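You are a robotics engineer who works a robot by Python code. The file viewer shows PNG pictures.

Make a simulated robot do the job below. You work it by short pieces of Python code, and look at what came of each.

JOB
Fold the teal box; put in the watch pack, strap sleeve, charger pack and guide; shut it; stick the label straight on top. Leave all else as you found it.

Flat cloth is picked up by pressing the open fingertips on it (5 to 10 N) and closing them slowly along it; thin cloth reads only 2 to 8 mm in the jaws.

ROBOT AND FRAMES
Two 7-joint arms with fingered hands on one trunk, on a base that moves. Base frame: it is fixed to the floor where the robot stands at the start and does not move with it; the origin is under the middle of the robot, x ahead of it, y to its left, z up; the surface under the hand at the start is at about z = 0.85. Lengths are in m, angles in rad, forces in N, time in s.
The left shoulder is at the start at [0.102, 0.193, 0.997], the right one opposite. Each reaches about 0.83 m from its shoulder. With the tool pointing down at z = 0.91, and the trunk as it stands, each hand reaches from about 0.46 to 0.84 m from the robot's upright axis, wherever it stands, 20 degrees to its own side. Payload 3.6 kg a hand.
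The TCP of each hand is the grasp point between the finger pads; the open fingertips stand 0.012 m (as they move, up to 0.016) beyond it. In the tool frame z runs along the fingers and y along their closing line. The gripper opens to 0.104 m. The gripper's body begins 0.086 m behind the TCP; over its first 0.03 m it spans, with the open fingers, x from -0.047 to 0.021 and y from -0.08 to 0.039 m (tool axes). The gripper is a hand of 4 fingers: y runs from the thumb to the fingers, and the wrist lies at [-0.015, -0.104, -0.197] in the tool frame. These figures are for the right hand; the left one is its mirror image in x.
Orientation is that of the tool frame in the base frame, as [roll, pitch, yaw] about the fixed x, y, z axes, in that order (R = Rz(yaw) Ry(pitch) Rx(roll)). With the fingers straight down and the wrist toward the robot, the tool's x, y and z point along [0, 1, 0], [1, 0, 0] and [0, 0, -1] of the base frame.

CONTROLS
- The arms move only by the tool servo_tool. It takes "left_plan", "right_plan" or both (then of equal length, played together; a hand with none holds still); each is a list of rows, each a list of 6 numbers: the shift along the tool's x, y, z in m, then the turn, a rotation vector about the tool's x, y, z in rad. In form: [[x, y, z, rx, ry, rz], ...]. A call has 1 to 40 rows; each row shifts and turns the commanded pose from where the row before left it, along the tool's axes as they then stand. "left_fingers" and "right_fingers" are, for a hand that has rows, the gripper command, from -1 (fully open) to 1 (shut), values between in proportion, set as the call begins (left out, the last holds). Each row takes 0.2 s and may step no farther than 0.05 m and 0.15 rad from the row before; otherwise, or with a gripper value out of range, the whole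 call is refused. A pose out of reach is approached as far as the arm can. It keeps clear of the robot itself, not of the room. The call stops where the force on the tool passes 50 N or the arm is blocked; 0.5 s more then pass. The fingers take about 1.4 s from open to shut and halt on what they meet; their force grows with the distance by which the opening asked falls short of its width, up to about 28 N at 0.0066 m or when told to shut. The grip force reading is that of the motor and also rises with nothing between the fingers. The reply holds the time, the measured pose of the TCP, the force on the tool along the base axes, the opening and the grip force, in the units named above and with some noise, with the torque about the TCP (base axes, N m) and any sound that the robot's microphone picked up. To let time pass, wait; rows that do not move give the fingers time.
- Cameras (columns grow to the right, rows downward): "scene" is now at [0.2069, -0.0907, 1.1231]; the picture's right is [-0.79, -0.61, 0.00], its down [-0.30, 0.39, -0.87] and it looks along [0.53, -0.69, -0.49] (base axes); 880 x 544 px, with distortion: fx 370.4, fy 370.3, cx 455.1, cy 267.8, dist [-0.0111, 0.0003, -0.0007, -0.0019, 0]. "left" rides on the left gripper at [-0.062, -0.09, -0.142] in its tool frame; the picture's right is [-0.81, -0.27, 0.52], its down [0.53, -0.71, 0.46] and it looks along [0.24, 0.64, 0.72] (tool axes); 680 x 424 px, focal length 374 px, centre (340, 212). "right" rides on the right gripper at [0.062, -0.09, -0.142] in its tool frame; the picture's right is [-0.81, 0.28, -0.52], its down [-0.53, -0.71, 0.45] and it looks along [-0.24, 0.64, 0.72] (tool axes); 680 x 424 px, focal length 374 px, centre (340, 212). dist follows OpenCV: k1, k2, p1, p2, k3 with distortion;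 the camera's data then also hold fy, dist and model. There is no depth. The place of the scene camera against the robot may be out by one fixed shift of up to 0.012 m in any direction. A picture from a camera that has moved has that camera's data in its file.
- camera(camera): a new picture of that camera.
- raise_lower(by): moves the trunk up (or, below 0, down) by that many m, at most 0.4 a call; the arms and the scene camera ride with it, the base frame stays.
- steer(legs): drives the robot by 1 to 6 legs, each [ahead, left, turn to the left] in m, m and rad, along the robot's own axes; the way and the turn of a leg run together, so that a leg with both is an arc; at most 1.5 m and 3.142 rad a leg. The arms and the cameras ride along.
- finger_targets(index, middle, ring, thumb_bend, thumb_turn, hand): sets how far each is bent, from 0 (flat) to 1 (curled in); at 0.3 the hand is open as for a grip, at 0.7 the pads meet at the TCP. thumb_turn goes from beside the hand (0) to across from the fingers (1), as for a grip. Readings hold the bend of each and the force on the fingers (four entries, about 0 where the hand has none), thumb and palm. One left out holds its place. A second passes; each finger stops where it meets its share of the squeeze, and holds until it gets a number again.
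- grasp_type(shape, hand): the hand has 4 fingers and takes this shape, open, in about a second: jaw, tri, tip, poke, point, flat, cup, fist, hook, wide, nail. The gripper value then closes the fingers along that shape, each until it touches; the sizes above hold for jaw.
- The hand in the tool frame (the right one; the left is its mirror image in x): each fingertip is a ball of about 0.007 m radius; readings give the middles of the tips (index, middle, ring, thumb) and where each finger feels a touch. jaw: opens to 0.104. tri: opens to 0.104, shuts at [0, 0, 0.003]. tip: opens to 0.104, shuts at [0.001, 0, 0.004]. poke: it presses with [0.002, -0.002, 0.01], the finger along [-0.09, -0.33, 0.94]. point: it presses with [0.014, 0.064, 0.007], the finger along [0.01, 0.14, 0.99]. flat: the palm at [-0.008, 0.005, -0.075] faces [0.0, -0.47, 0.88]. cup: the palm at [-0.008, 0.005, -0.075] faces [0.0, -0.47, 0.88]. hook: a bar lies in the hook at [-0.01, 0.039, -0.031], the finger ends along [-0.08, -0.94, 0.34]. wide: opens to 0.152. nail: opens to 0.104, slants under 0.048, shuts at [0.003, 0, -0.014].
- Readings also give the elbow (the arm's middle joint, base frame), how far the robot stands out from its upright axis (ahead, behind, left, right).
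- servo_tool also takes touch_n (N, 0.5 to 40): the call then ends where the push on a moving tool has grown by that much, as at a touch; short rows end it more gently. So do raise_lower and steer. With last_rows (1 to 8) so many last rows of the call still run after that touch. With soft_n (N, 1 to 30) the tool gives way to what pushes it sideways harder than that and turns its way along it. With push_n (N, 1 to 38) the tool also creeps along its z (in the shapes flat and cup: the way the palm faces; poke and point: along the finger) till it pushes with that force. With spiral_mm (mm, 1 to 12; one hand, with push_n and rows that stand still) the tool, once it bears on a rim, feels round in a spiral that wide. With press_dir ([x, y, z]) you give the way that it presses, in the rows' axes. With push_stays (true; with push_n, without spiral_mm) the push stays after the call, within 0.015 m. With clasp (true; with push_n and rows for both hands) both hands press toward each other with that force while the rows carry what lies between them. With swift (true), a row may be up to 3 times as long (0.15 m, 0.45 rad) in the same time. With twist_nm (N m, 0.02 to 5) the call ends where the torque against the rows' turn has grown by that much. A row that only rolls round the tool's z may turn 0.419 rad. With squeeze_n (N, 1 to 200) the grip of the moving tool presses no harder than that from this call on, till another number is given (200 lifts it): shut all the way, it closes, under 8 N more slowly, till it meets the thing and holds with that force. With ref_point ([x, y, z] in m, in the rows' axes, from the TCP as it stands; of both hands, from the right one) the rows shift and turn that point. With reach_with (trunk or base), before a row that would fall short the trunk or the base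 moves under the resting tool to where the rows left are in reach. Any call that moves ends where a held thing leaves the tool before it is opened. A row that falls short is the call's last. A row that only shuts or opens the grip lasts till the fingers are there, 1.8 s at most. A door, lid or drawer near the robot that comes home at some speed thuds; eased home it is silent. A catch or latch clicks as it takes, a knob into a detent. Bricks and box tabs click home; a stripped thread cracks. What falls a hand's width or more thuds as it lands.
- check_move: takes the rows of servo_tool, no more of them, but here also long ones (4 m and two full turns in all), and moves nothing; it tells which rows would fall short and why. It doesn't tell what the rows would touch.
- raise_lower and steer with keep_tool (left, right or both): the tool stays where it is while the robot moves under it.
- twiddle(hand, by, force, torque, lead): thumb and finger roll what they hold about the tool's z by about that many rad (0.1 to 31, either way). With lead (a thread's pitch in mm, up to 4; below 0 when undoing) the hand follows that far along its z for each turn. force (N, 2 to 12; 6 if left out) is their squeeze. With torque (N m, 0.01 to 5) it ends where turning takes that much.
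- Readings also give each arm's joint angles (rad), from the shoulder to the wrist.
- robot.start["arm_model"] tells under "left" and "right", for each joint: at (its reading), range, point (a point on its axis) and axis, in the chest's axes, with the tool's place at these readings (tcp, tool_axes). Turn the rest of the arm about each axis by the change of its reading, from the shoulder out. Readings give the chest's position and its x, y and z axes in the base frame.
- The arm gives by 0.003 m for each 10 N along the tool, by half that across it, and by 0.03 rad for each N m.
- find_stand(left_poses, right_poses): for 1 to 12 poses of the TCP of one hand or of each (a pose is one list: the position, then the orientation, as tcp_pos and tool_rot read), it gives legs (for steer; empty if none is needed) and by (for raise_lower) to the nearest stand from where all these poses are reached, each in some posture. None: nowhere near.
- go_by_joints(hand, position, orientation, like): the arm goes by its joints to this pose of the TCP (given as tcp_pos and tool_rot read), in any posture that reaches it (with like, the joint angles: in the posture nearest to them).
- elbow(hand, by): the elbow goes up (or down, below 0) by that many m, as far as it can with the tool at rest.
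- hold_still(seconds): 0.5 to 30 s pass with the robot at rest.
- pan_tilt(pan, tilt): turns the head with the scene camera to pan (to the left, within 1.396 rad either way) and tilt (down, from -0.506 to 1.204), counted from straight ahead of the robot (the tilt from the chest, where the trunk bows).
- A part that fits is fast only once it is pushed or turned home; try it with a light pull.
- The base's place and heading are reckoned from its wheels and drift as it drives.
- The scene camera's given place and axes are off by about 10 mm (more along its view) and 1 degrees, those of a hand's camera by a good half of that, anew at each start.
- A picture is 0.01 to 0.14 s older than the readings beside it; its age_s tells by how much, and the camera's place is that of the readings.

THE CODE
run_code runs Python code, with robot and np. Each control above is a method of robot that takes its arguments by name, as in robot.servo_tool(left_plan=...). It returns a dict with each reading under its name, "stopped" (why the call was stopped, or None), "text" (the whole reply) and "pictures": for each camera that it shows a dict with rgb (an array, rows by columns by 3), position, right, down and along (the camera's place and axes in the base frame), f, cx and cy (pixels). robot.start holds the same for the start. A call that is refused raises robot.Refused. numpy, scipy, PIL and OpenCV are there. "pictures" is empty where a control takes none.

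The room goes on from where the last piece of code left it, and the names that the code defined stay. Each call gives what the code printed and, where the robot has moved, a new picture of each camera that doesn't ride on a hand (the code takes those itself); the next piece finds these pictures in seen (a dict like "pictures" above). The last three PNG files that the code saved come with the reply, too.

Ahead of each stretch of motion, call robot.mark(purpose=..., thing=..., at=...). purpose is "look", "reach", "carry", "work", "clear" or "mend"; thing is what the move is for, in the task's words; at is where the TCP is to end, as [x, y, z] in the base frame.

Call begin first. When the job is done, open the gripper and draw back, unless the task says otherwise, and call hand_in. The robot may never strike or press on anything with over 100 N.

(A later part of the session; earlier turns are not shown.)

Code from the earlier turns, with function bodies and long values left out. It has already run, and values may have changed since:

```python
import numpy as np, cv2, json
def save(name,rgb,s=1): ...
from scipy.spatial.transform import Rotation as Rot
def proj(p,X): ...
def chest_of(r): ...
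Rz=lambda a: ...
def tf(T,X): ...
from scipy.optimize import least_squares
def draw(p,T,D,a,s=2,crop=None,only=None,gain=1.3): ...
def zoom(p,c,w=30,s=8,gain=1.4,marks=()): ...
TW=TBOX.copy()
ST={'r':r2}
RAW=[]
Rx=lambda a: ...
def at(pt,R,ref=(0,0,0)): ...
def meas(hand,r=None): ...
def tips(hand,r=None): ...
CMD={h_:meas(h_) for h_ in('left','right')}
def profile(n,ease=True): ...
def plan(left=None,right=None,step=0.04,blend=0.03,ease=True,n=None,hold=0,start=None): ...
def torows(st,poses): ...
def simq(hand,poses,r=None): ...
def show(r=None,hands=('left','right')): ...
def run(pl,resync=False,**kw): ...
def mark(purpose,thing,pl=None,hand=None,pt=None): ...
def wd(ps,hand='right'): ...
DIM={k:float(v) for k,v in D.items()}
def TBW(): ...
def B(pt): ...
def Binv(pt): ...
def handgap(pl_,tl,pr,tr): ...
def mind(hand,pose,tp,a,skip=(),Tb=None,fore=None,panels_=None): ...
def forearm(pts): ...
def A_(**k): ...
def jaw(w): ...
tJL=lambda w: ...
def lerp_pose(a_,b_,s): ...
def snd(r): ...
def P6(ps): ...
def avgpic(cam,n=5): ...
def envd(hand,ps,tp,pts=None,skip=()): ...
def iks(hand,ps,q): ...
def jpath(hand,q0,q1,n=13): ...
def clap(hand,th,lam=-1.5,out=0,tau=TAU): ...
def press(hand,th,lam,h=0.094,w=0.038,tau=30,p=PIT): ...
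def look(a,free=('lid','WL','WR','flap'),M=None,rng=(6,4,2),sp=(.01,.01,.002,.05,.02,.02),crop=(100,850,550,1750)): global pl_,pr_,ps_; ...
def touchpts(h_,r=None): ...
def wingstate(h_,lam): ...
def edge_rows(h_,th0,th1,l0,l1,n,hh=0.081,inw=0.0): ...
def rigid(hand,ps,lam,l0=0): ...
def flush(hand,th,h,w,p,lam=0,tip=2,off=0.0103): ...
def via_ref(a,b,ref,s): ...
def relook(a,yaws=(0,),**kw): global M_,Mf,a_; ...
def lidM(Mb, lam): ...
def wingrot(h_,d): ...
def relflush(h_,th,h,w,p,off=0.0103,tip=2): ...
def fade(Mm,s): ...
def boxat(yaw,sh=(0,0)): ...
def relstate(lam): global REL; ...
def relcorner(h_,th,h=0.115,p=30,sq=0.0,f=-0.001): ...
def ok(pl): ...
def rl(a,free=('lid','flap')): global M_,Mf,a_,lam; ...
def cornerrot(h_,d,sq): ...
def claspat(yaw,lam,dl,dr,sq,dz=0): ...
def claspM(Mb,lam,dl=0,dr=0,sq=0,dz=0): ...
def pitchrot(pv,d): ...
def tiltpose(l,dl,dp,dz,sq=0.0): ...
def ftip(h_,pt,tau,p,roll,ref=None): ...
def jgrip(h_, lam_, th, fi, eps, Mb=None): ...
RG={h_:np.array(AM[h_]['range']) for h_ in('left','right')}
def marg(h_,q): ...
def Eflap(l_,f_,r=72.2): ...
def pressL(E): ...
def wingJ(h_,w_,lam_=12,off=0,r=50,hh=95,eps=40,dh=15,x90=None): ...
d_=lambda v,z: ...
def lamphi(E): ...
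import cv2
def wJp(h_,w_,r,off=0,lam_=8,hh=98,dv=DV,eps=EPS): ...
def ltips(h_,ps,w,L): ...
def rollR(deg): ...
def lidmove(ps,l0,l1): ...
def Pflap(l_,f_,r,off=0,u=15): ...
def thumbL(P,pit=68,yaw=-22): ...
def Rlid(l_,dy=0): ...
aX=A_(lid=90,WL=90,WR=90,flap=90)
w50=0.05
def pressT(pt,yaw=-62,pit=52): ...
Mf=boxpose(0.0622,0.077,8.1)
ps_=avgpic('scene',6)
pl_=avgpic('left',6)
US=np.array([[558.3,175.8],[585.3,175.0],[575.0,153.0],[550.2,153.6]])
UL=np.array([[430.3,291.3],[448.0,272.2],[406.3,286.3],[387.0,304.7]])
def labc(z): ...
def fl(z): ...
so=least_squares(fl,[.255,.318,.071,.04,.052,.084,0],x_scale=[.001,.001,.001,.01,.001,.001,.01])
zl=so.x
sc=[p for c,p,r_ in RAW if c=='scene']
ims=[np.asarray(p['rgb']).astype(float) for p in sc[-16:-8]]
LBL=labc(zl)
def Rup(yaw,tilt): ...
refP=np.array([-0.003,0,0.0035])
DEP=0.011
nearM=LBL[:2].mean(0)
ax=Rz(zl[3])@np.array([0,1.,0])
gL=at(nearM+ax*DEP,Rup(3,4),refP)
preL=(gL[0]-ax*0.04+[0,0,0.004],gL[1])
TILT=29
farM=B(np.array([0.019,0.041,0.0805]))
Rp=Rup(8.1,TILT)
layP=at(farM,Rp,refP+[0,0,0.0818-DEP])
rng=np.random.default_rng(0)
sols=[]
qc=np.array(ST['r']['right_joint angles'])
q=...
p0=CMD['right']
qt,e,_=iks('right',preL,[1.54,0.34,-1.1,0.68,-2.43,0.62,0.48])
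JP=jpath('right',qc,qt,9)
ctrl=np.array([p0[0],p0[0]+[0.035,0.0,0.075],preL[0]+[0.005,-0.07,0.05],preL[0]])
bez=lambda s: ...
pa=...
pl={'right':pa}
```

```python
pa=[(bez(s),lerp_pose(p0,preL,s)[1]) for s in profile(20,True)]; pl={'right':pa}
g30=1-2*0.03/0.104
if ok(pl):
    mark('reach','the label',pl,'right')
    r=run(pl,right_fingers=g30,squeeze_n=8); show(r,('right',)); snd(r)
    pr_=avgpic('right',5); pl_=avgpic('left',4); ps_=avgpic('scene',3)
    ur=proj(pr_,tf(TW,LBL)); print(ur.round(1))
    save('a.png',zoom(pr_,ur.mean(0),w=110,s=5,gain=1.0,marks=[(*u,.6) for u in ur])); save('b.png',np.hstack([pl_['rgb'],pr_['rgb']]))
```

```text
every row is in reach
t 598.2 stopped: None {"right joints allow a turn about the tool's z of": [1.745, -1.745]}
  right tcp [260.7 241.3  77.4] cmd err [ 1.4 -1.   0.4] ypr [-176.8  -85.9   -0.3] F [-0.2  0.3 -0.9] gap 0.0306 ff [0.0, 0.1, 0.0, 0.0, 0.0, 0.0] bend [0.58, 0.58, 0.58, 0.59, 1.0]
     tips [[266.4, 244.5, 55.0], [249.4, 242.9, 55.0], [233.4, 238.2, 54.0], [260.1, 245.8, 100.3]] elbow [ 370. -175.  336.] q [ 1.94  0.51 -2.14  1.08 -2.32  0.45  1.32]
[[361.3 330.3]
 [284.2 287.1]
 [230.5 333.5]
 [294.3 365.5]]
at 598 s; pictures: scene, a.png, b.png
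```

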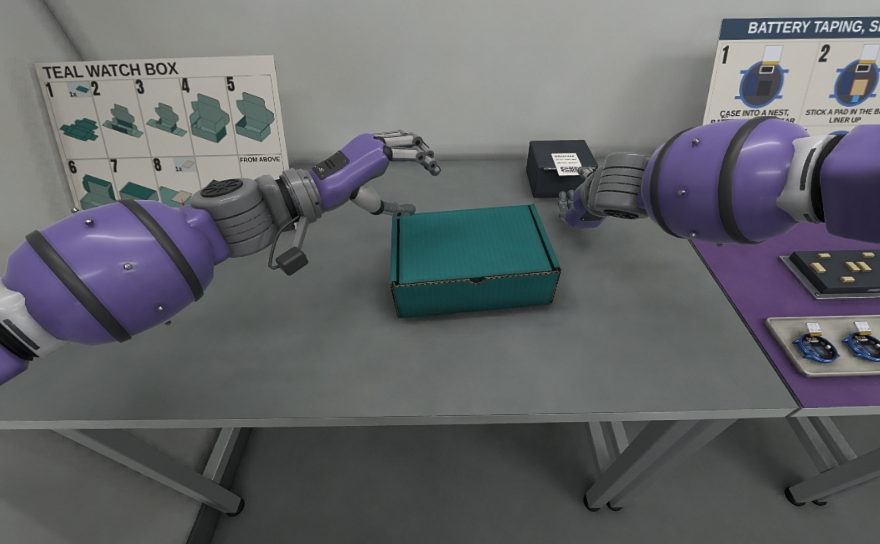

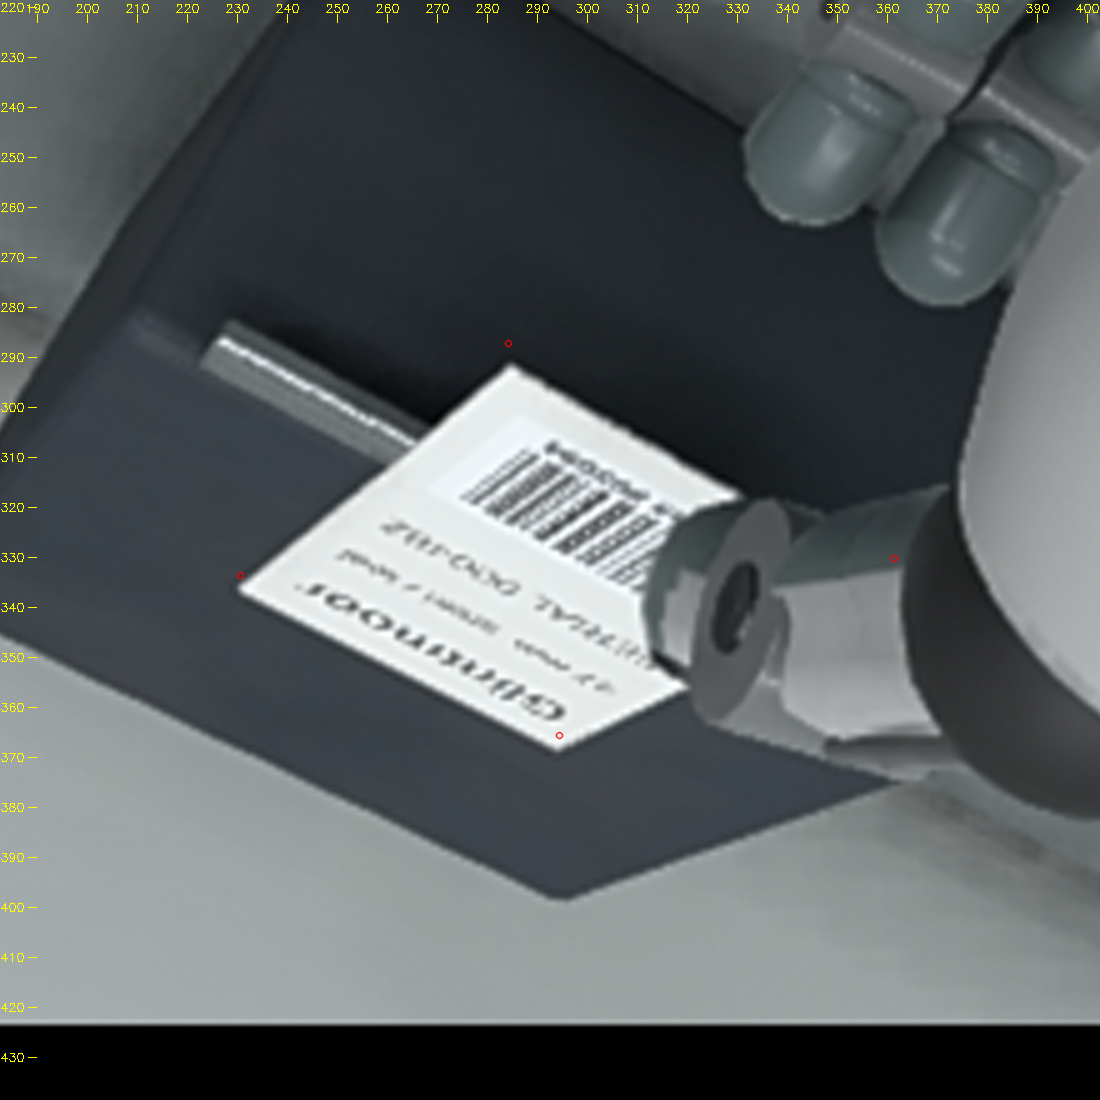

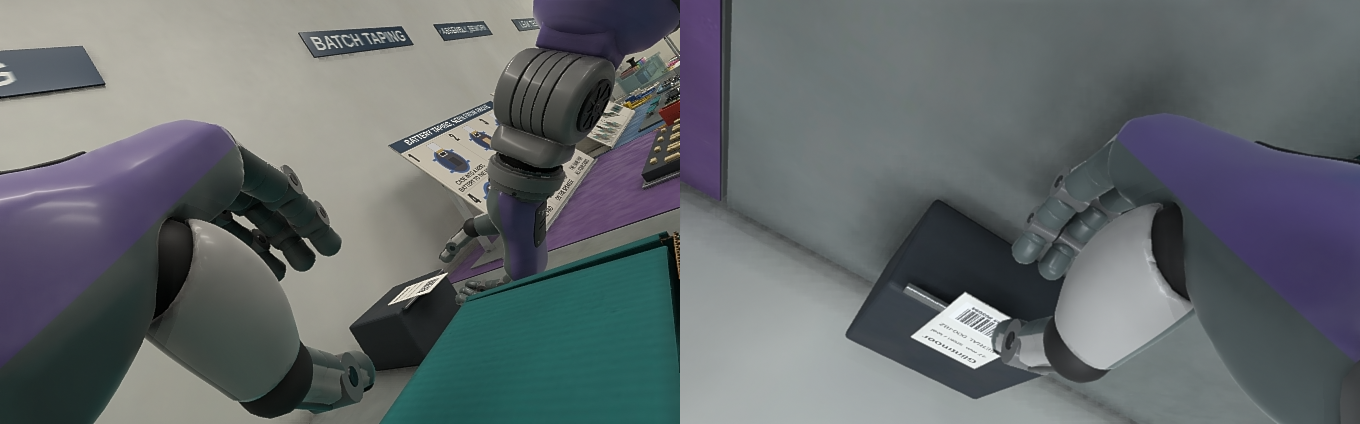

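```python
UR=np.array([[284.8,291.2],[229.6,336.5],[294.0,368.8]])
def dline(u,a,b): d=(b-a)/np.linalg.norm(b-a); return (u-a)[0]*d[1]-(u-a)[1]*d[0]
def fr(z,ws=0.35):
    X=tf(TW,labc(z)); u=proj(pr_,X)
    return np.r_[(u[1:]-UR).ravel(),dline(np.array([331,317.5]),u[0],u[1]),dline(np.array([320.5,356.2]),u[0],u[3]),ws*(proj(ps_,X)-US).ravel(),ws*(proj(pl_,X)-UL).ravel(),z[6]/0.01]
for ws in(0.5,0.15):
    so=least_squares(fr,zl,args=(ws,),x_scale=[.001,.001,.001,.01,.001,.001,.01]); z2=so.x; print((z2[:3]*1000).round(1),np.degrees(z2[3]).round(2),(z2[4:6]*1000).round(1),np.degrees(z2[6]).round(1),so.fun[:8].round(1))
```

```text
[251.6 315.4  75.3] 2.59 [51.3 83.1] 0.2 [ 0.1  0.   0.1 -0.3  0.2 -0.2  0.3  0.3]
[251.6 315.4  75.4] 2.65 [51.4 83.7] 0.0 [-0.   0.2 -0.1 -0.1  0.1  0.   0.2  0.1]
at 598 s; pictures: none, as the robot has not moved
```

```python
zl=z2.copy(); zl[5]=0.0833; LBL=labc(zl); nearM=LBL[:2].mean(0); ax=Rz(zl[3])@np.array([0,1.,0]); LL=0.0833
CMD['right']=meas('right')
gL=at(nearM+ax*0.012+[0,0,-0.0002],Rup(2.6,3),refP)
pl=plan(right=[gL],step=0.014); print(wd([gL]))
if ok(pl):
    mark('reach','the label',pl,'right')
    r=run(pl,touch_n=None) if False else run(pl); show(r,('right',))
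    tp=tips('right'); err=(tp[[0,1]].mean(0)+tp[3])/2-nearM; print('pinch middle from near edge',(err*1000).round(1))
    if abs(err[2])<0.002 and 0.008<err@ax<0.016:
        r=run({'right':[CMD['right']]*3},right_fingers=1,squeeze_n=8); show(r,('right',)); snd(r)
    pr_=avgpic('right',4); pl_=avgpic('left',3)
    ur=proj(pr_,tf(TW,LBL)); ul=proj(pl_,tf(TW,LBL))
    save('a.png',np.hstack([zoom(pr_,ur.mean(0),w=100,s=4,gain=1.0,marks=[(*u,.6) for u in ur]),zoom(pl_,ul.mean(0),w=50,s=8,gain=1.0,marks=[(*u,.3) for u in ul])]))
```

```text
[0.583]
every row is in reach
t 599.3 stopped: None {"right joints allow a turn about the tool's z of": [0.873, -0.873]}
  right tcp [255.7 282.4  75. ] cmd err [-0.4 -0.1 -0.4] ypr [-177.2  -87.     0.1] F [-0.   0.3  0. ] gap 0.0306 ff [0.1, 0.1, 0.0, 0.0, 0.1, 0.0] bend [0.58, 0.58, 0.58, 0.59, 1.0]
     tips [[261.6, 285.9, 52.7], [244.6, 284.4, 52.6], [228.5, 279.9, 51.4], [255.0, 286.5, 98.0]] elbow [ 317. -164.  312.] q [ 1.87  0.33 -2.15  0.7  -1.92  0.34  0.96]
pinch middle from near edge [ 0.6 12.  -0.1]
t 601.4 stopped: None {'left_mean force': [-0.04, -0.09, -0.07], 'right_mean force': [-0.2, -0.08, 0.11], 'right_touch': [[0.0032, 0.0002, 0.0028], [-0.0111, 0.0017, 0.0037], None, [0.0005, -0.0002, 0.0039]], "right joints allow a turn about the tool's z of": [0.873, -0.873]}
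  right tcp [257.2 283.5  74. ] cmd err [ 1.1  1.1 -1.4] ypr [-177.2  -87.     0.2] F [0.7 0.8 0.2] gap 0.0 ff [3.3, 3.3, 0.0, 0.0, 6.7, 0.1] bend [0.7, 0.7, 0.71, 0.7, 1.0]
     tips [[263.7, 287.6, 68.4], [246.3, 286.8, 67.8], [228.5, 281.9, 73.2], [256.8, 287.0, 78.3]] elbow [ 317. -164.  312.] q [ 1.87  0.33 -2.15  0.7  -1.93  0.34  0.96]
at 601 s; pictures: scene, a.png
```

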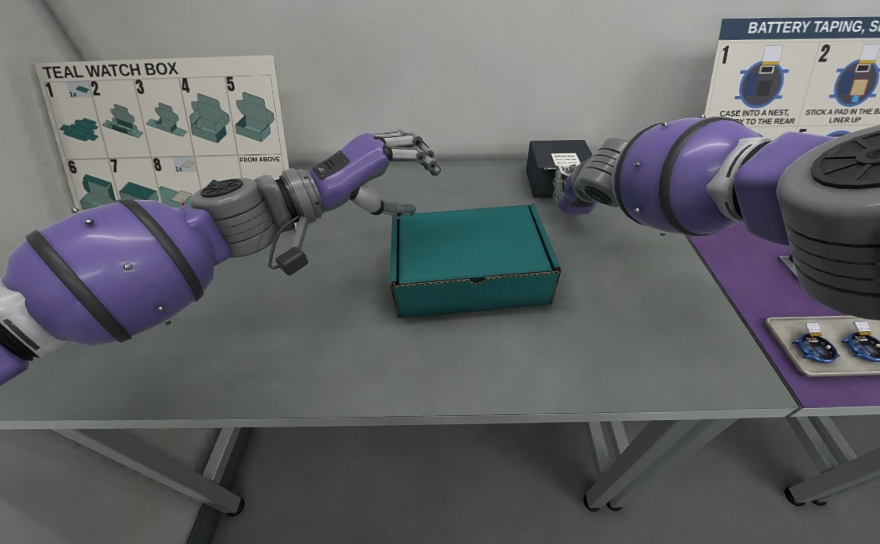

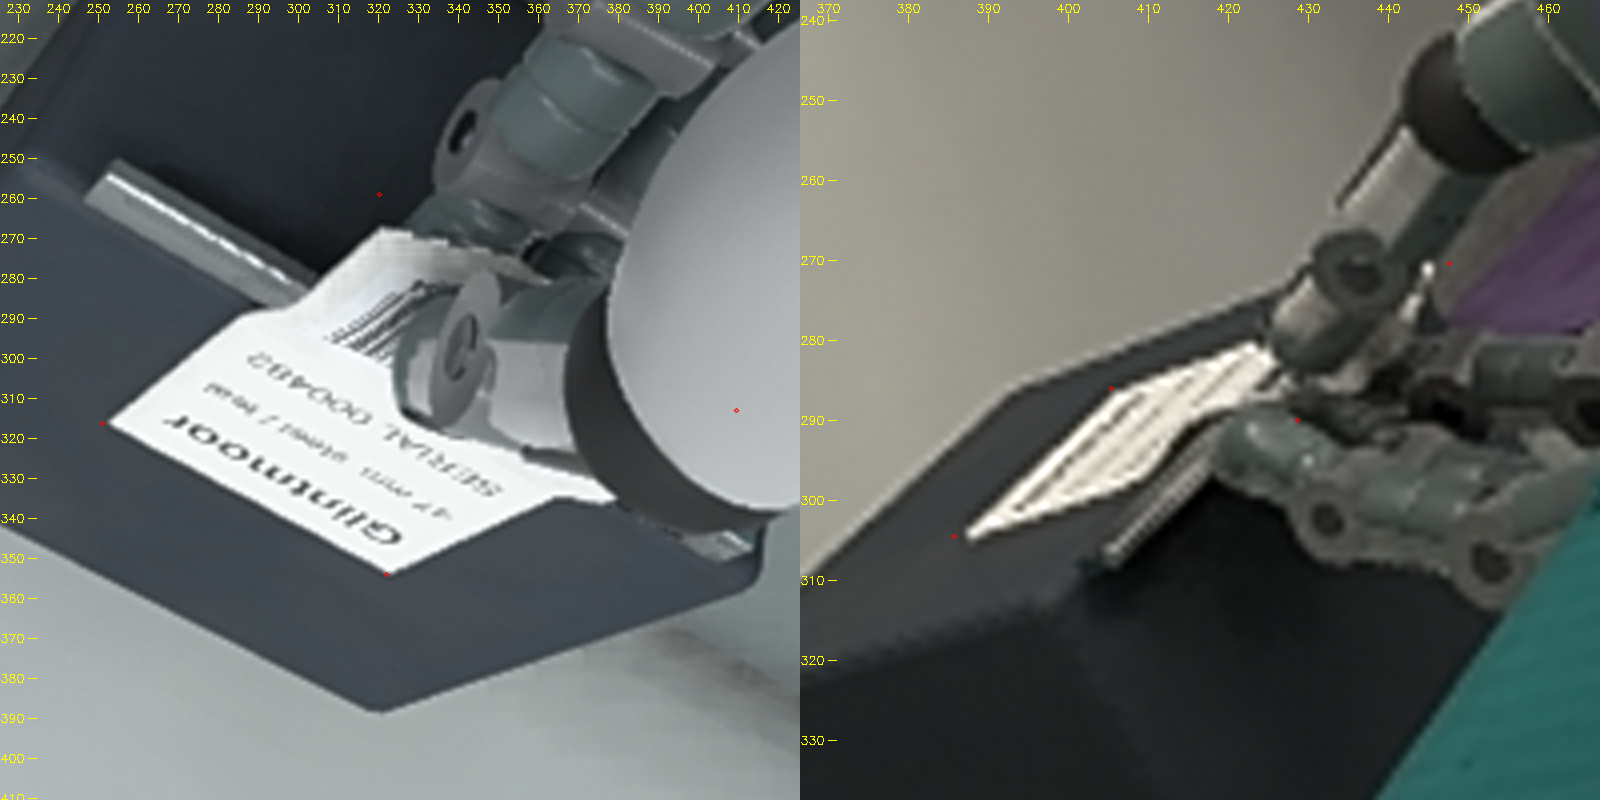

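```python
p0=CMD['right']; dd=[(1.5,4),(3.5,10),(6.5,19),(10,29),(13,39),(15,48),(14,58),(10,68)]
pl={'right':[(p0[0]+ax*a*1e-3+[0,0,b*1e-3],p0[1]) for a,b in dd]}; print(wd(pl['right']))
if ok(pl):
    mark('work','the label',pl,'right')
    r=run(pl,touch_n=3); show(r,('right',)); snd(r)
    pr_=avgpic('right',4); pl_=avgpic('left',3); ps_=avgpic('scene',3)
    c=tf(TW,[meas('right')[0]+ax*0.03])
    save('a.png',np.hstack([zoom(pr_,proj(pr_,c)[0],w=100,s=4,gain=1.0),zoom(pl_,proj(pl_,c)[0]+[0,15],w=66,s=6,gain=1.0)[np.r_[0:792,[791]*8]]]))
```

```text
[0.583 0.583 0.584 0.585 0.585 0.585 0.582 0.576]
every row is in reach
t 602.3 stopped: stopped in row 2 (right hand): the force on the tool changed by as much as was asked; the commanded pose now lies on the row's line, as far along as the tool got {'right_touch': [[0.0044, 0.0018, 0.0029], [-0.0099, -0.0006, 0.0032], None, [-0.001, 0.0002, 0.004]], "right joints allow a turn about the tool's z of": [0.873, -0.873], 'stopped in row 2 (right hand)': "the force on the tool changed by as much as was asked; the commanded pose now lies on the row's line, as far along as the tool got"}
  right tcp [256.4 282.7  76.6] cmd err [0. 0. 0.] ypr [-177.3  -87.     0.2] F [0.8 1.2 0.9] gap 0.0 ff [3.0, 2.3, 0.0, 0.0, 6.2, 0.0] bend [0.7, 0.71, 0.71, 0.7, 1.0]
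     tips [[262.6, 286.6, 69.7], [245.5, 286.3, 71.4], [227.6, 281.1, 75.8], [256.0, 286.1, 80.9]] elbow [ 314. -167.  310.] q [ 1.87  0.33 -2.15  0.7  -1.92  0.34  0.94]
at 602 s; pictures: scene, a.png
```

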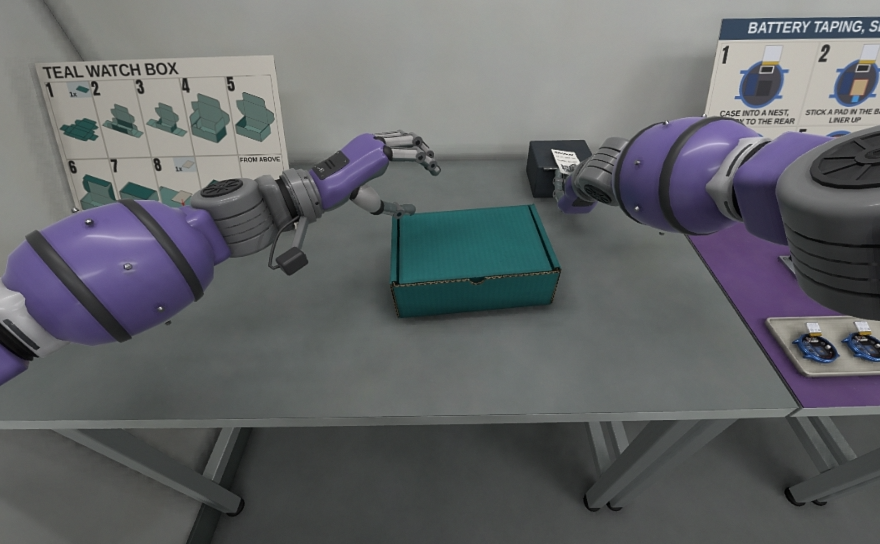

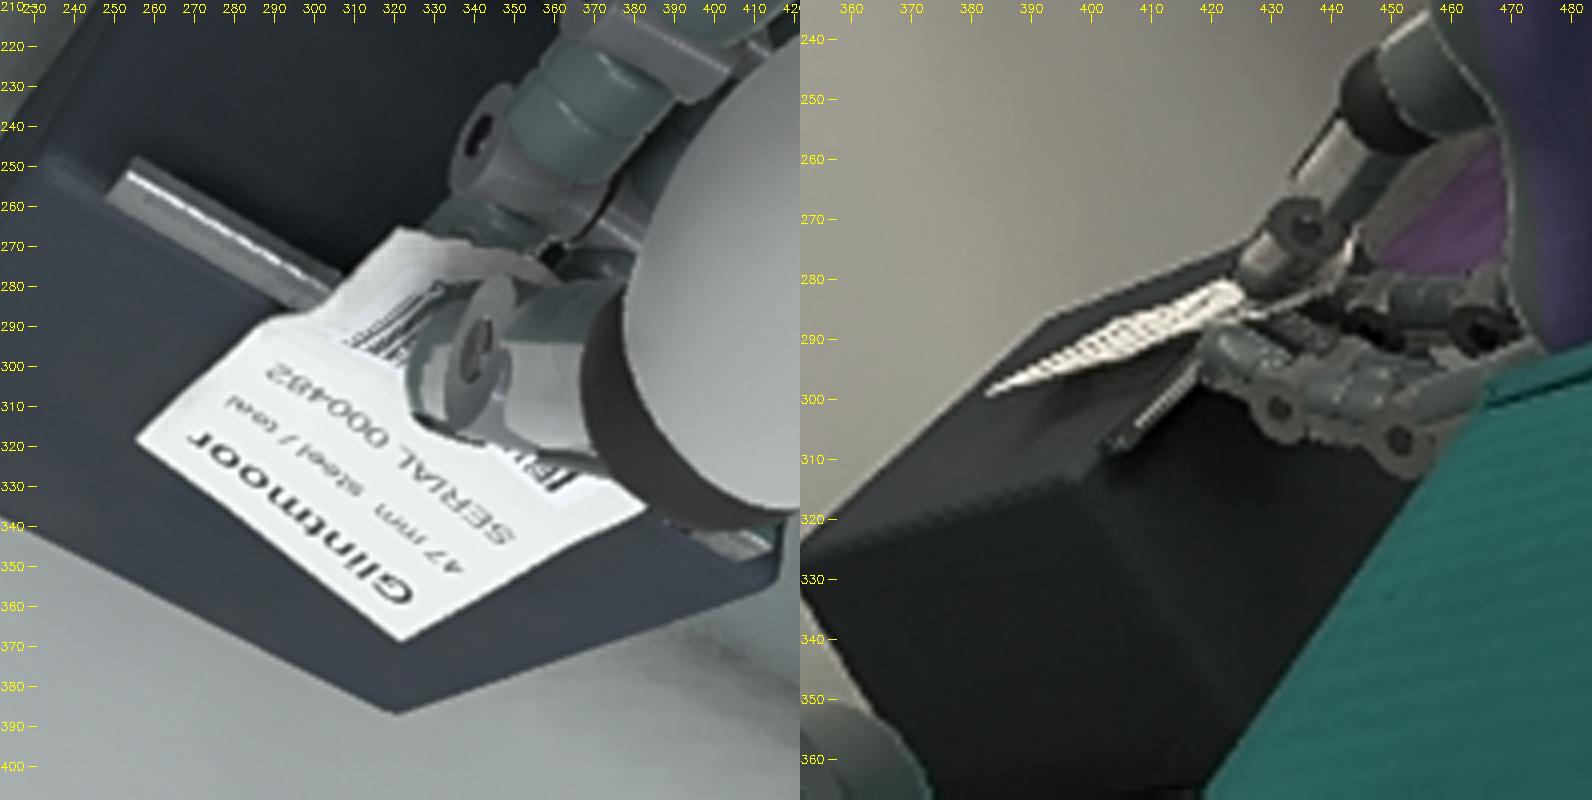

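```python
save('a.png',np.hstack([zoom(ps_,(565,167),w=25,s=14,gain=1.0),zoom(pl_,(410,290),w=44,s=8,gain=1.0)[:700,:700]]))
WLB=0.0513
def farpts(z):
    R=Rot.from_euler('ZXY',z[3:6]).as_matrix(); return np.array([[-WLB/2,0,0],[WLB/2,0,0],[-WLB/2,-0.03,0],[WLB/2,-0.03,0]])@R.T+z[:3],R
def ff(z):
    X=tf(TW,farpts(z)[0]); u=proj(pr_,X); ul=proj(pl_,X)
    return np.r_[u[0]-[321.7,368.7],u[1]-[255.3,318.3],dline(np.array([286.3,289.3]),u[1],u[3]),dline(np.array([363.3,344]),u[0],u[2]),0.5*(ul[0]-[382.6,299.3])]
so=least_squares(ff,[.25,.355,.082,.04,0,.1],x_scale=[.001]*3+[.01]*3); zf=so.x; print((zf[:3]*1000).round(1),np.degrees(zf[3:]).round(1),so.fun.round(1))
P_,R_=meas('right'); Xf,Rf_=farpts(zf); farT=R_.T@(zf[:3]-P_); RlT=R_.T@Rf_; print('far middle in tool',(farT*1000).round(1)); print(RlT.round(3)); print(proj(ps_,tf(TW,Xf)).round(1),proj(pl_,tf(TW,Xf)).round(1))
```

```text
[248.  357.4  82. ] [2.5 6.5 9.8] [ 0.1 -0.2 -0.  -0.   0.  -0.  -0.7 -0.6]
far middle in tool [-4.9 -9.4 74.6]
[[ 0.985  0.004  0.172]
 [ 0.171 -0.165 -0.971]
 [ 0.025  0.986 -0.163]]
[[550.1 147.1]
 [574.  150.4]
 [552.6 156. ]
 [577.1 159.3]] [[381.2 298.2]
 [403.6 285.6]
 [396.4 295.4]
 [418.8 282.4]]
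at 602 s; pictures: a.png
```

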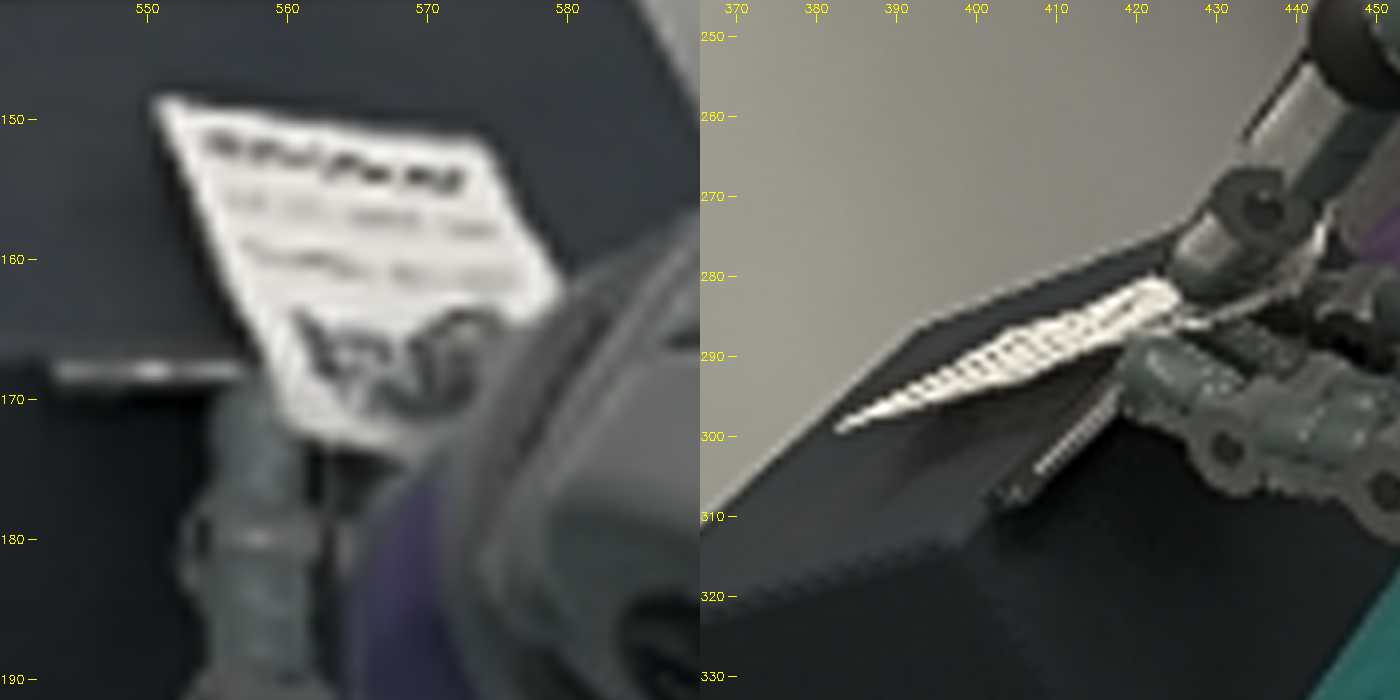

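```python
ZL=0.0795; UL_=19.0
def layR(tau,dz=0,dv=0,du=0,yaw=0):
    Rl=TBW()[:3,:3]@Rz(np.radians(yaw))@Rx(np.radians(-tau)); R=Rl@RlT.T
    return at(B(np.array([(UL_+du)*1e-3,0.0416+dv*1e-3,ZL+dz*1e-3])),R,farT)
print(B(np.zeros(3)))
aX=A_(lid=91.5,WL=90,WR=90,flap=90)
for tau in(20,24,28,32):
    ps=layR(tau); s_=simq('right',[lerp_pose(meas('right'),ps,s) for s in(.25,.5,.75,1)])[-1]
    print(tau,(Binv(ps[0]+ps[1]@refP)*1000).round(1),mind('right',ps,jaw(0),aX),mind('right',ps,jaw(.008),aX),s_[0].round(2),wd([ps]),handgap(pressT((UL_,30,88)),tJL(w50),ps,jaw(0)),handgap(meas('left'),tJL(w50),layR(tau,25),jaw(0)))
for yaw,pit in((-62,52),(-75,52),(-75,60),(-85,55)):
    pT=pressT((UL_,30,88),yaw,pit); s_=simq('left',[lerp_pose(meas('left'),pT,s) for s in(.5,1)])[-1]
    print(yaw,pit,wd([pT],'left'),s_[0].round(2),round(s_[1]*1000),mind('left',pT,tJL(w50),aX,skip=('thumb_tip',),fore=forearm(s_[2])),handgap(pT,tJL(w50),layR(28,-5),jaw(0)))
```

```text
[0.0622 0.077  0.    ]
20 [ 20.7 -24.8 106.7] (np.float64(2.2), 'ring:lid') (np.float64(-0.5), 'ring:lid') [ 2.26  0.3  -2.16  1.7  -1.84  1.06  1.33] [0.441] (30, 'thumb', 'ring_tip') (75, 'index_tip', 'thumb')
24 [ 20.7 -22.7 111.2] (np.float64(10.0), 'ring:lid') (np.float64(7.4), 'ring:lid') [ 2.28  0.28 -2.15  1.63 -1.71  1.07  1.21] [0.454] (28, 'thumb', 'ring_tip') (71, 'index_tip', 'thumb')
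28 [ 20.7 -20.4 115.6] (np.float64(17.7), 'ring_tip:lid') (np.float64(15.2), 'ring:lid') [ 2.28  0.27 -2.13  1.56 -1.59  1.1   1.1 ] [0.468] (24, 'thenar', 'ring_tip') (67, 'index_tip', 'thumb')
32 [ 20.7 -17.7 119.9] (np.float64(23.1), 'ring_tip:lid') (np.float64(20.2), 'ring_tip:lid') [ 2.27  0.25 -2.11  1.48 -1.49  1.15  0.99] [0.483] (21, 'thenar', 'ring_tip') (63, 'index_tip', 'thumb')
-62 52 [0.534] [ 1.38  0.41 -1.18  1.16 -0.26  0.33  1.26] 0 (np.float64(0.3), 'thumb:lid') (26, 'thumb', 'ring_tip')
-75 52 [0.571] [ 1.49  0.31 -1.25  0.85 -0.26  0.74  1.29] 0 (np.float64(0.2), 'thumb:lid') (34, 'thumb', 'ring_tip')
-75 60 [0.58] [ 1.41  0.26 -1.11  0.75 -0.22  0.87  1.16] 0 (np.float64(-3.1), 'thumb:lid') (34, 'thumb', 'ring_tip')
-85 55 [0.606] [ 1.59  0.03 -1.24  0.19 -0.24  1.26  1.21] 3 (np.float64(-1.1), 'thumb:lid') (39, 'thumb_tip', 'thumb_tip')
at 602 s; pictures: none, as the robot has not moved
```

```python
CMD['right']=meas('right'); p0=CMD['right']; hovR=layR(28,15)
w1=(p0[0]+[-0.004,-0.025,0.05],lerp_pose(p0,hovR,0.08)[1]); w2=lerp_pose(p0,hovR,0.5); w2=(np.r_[w2[0][:2]+[0.015,-0.01],0.175],w2[1]); w3=(hovR[0]+[0.022,0.005,0.035],lerp_pose(p0,hovR,0.92)[1])
pl=plan(right=[w1,w2,w3,hovR],step=0.03,blend=0.03); sq=simq('right',pl['right'])
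print([(mind('right',ps,jaw(0),aX,fore=forearm(s_[2]))[0],envd('right',ps,jaw(0),s_[2],skip=('label',))[0],handgap(meas('left'),tJL(w50),ps,jaw(0))[0],round((ps[0]+ps[1]@farT)[2]*1000)) for ps,s_ in zip(pl['right'],sq)])
if ok(pl):
    mark('carry','the label',pl,'right')
    r=run(pl); show(r,('right',)); snd(r)
    pr_=avgpic('right',5); pl_=avgpic('left',5); ps_=avgpic('scene',3)
    P_,R_=meas('right'); Xl=(np.array([[-WLB/2,0,0],[WLB/2,0,0],[-WLB/2,-0.03,0],[WLB/2,-0.03,0]])@RlT.T+farT)@R_.T+P_
    ur=proj(pr_,tf(TW,Xl)); ul=proj(pl_,tf(TW,Xl)); print(ur.round(1),ul.round(1))
    save('a.png',np.hstack([draw(pl_,TW@Mf,DIM,aX,s=1.15),draw(pr_,TW@Mf,DIM,aX,s=1.15)]))
    save('b.png',np.hstack([zoom(pr_,ur.mean(0),w=80,s=5,gain=1.0,marks=[(*u,.6) for u in ur]),zoom(pl_,ul.mean(0),w=80,s=5,gain=1.0,marks=[(*u,.6) for u in ul])]))
```

```text
[(np.float64(44.1), 18.0, 176, 89), (np.float64(43.0), 34.0, 177, 106), (np.float64(44.7), 60.0, 178, 127), (np.float64(42.9), 85.0, 174, 136), (np.float64(41.2), 108.0, 164, 142), (np.float64(45.9), 132.0, 149, 149), (np.float64(56.8), 156.0, 136, 155), (np.float64(62.3), 178.0, 124, 154), (np.float64(63.2), 199.0, 108, 148), (np.float64(64.1), 221.0, 90, 142), (np.float64(65.0), 245.0, 78, 136), (np.float64(55.1), 261.0, 74, 121), (np.float64(39.5), 263.0, 71, 102), (np.float64(32.7), 264.0, 70, 94)]
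every row is in reach
t 605.5 stopped: None {'right_touch': [[0.0038, 0.0021, 0.0028], [-0.0096, -0.0009, 0.0031], None, [-0.001, 0.001, 0.0026]], "right joints allow a turn about the tool's z of": [2.443, -2.443]}
  right tcp [ 88.9  59.2 131.8] cmd err [ 0.1  1.5 -1.4] ypr [-167.1  -52.4    8.7] F [0.4 0.5 0.1] gap 0.0 ff [3.9, 2.0, 0.1, 0.0, 4.7, 0.0] bend [0.7, 0.71, 0.71, 0.7, 1.0]
     tips [[96.4, 59.9, 125.1], [79.0, 58.5, 125.0], [61.3, 52.2, 127.0], [87.2, 64.2, 133.4]] elbow [ 307. -163.  429.] q [ 2.25  0.3  -2.04  1.56 -1.63  1.18  1.09]
[[317.2 368.4]
 [250.6 318.3]
 [344.7 351.6]
 [273.  296.6]] [[434.5 360.6]
 [463.9 316.1]
 [457.  331.8]
 [485.  288.5]]
at 605 s; pictures: scene, a.png, b.png
```

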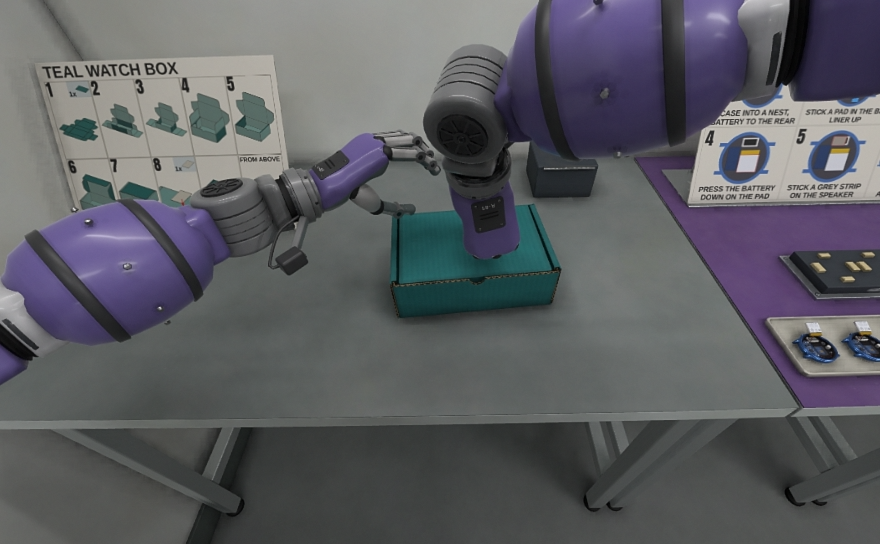

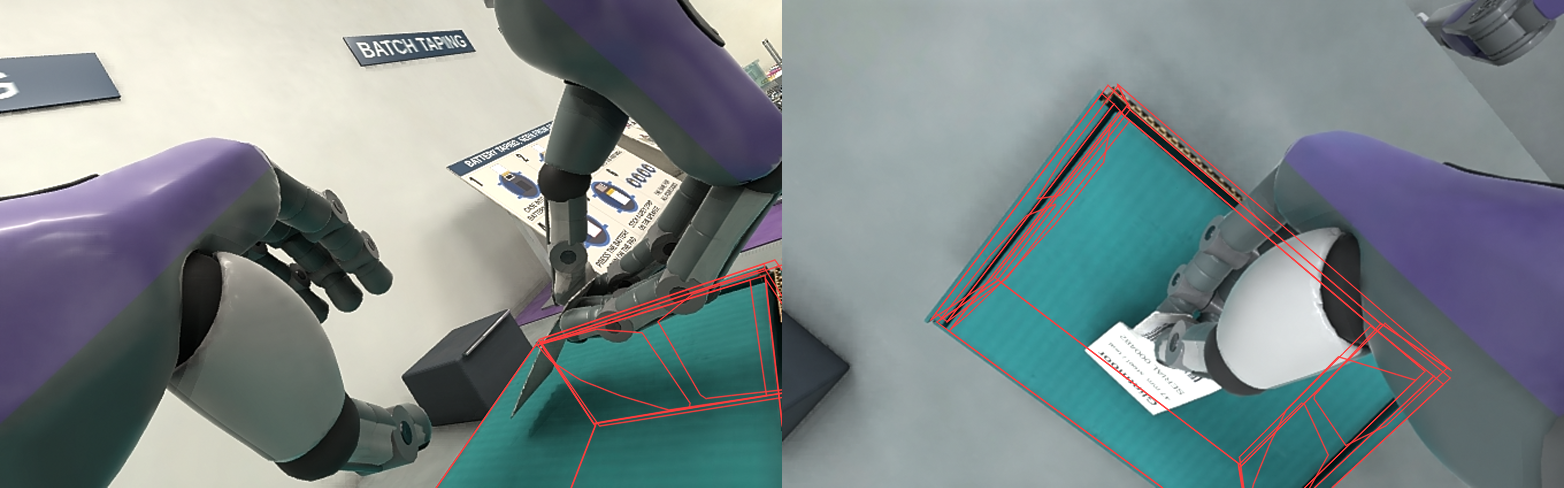

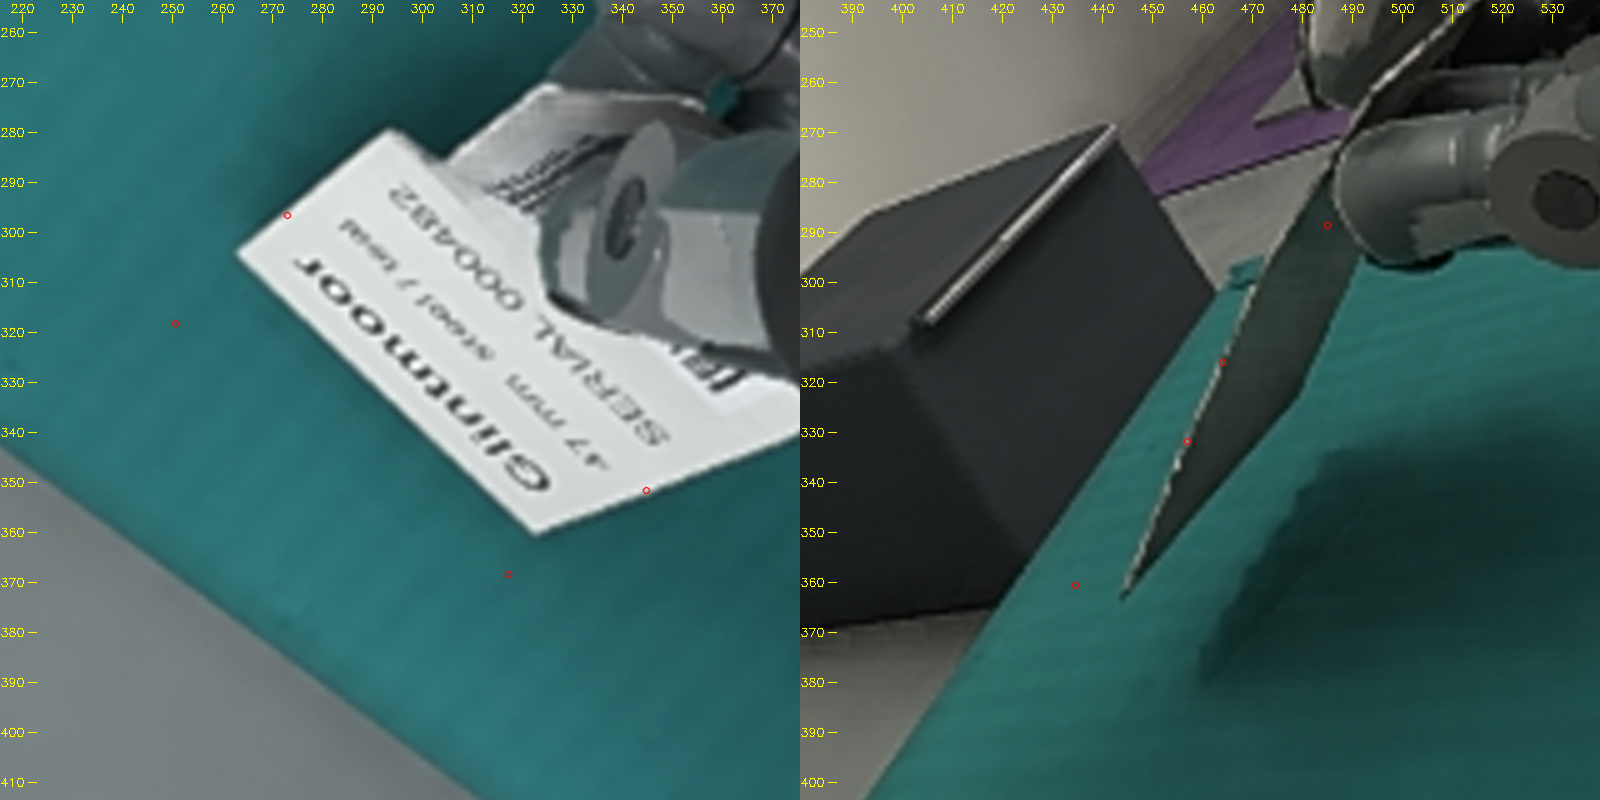

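```python
def ff(z):
    X=tf(TW,farpts(z)[0]); u=proj(pr_,X); ul=proj(pl_,X)
    return np.r_[u[0]-[322.8,360.8],u[1]-[262.7,304.2],dline(np.array([293.3,279.5]),u[1],u[3]),dline(np.array([375.5,340]),u[0],u[2]),0.5*(ul[0]-[443.8,363.6]),0.5*(ul[1]-[479,333]),0.5*dline(np.array([470.5,308]),ul[0],ul[2]),0.5*dline(np.array([491,305]),ul[1],ul[3])]
so=least_squares(ff,[*Xl[:2].mean(0),.14,-.6,0],x_scale=[.001]*3+[.01]*3); zf=so.x; print((Binv(zf[:3])*1000).round(1),np.degrees(zf[3:]).round(1),so.fun.round(1))
Xf,Rf_=farpts(zf); print([(Binv(x)*1000).round(1).tolist() for x in Xf], 'pinch',(Binv(P_+R_@refP)*1000).round(1))
save('a.png',cv2.resize(pr_['rgb'][50:424,110:600],None,fx=2.6,fy=2.6,interpolation=cv2.INTER_CUBIC))
def topview(p,z=0.081,half=(150,110),s=4):
    u=np.arange(-half[0]*s,half[0]*s)/s; v=-np.arange(-half[1]*s,half[1]*s)/s; U,V=np.meshgrid(u,v)
    X=tf(TBW(),np.c_[U.ravel()*1e-3,V.ravel()*1e-3,np.full(U.size,z)]); px=proj(p,tf(TW,X)).astype(np.float32)
    im=cv2.remap(np.asarray(p['rgb']).astype(np.float32),px[:,0].reshape(U.shape),px[:,1].reshape(U.shape),cv2.INTER_CUBIC); im=np.clip(im*1.2,0,255).astype(np.uint8)
    for k in range(-140,141,20): cv2.line(im,((k+half[0])*s,0),((k+half[0])*s,8),(255,255,0),1); cv2.putText(im,str(k),((k+half[0])*s-12,20),0,.4,(255,255,0),1)
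    for k in range(-100,101,20): cv2.line(im,(0,(half[1]-k)*s),(8,(half[1]-k)*s),(255,255,0),1); cv2.putText(im,str(k),(10,(half[1]-k)*s+4),0,.4,(255,255,0),1)
    return im
save('b.png',topview(pr_)); save('c.png',topview(ps_))
```

```text
[17.8 38.4 85.5] [  8.5 -37.3   7.5] [-0.2  0.4  1.   0.  -0.8 -0.3 -0.8  2.5  0.2 -2.5 -0.4 -0.2]
[[-7.6, 40.2, 88.2], [43.2, 36.5, 82.9], [-7.5, 16.4, 106.4], [43.4, 12.7, 101.0]] pinch [ 21.  -18.9 129.2]
at 605 s; pictures: a.png, b.png, c.png
```

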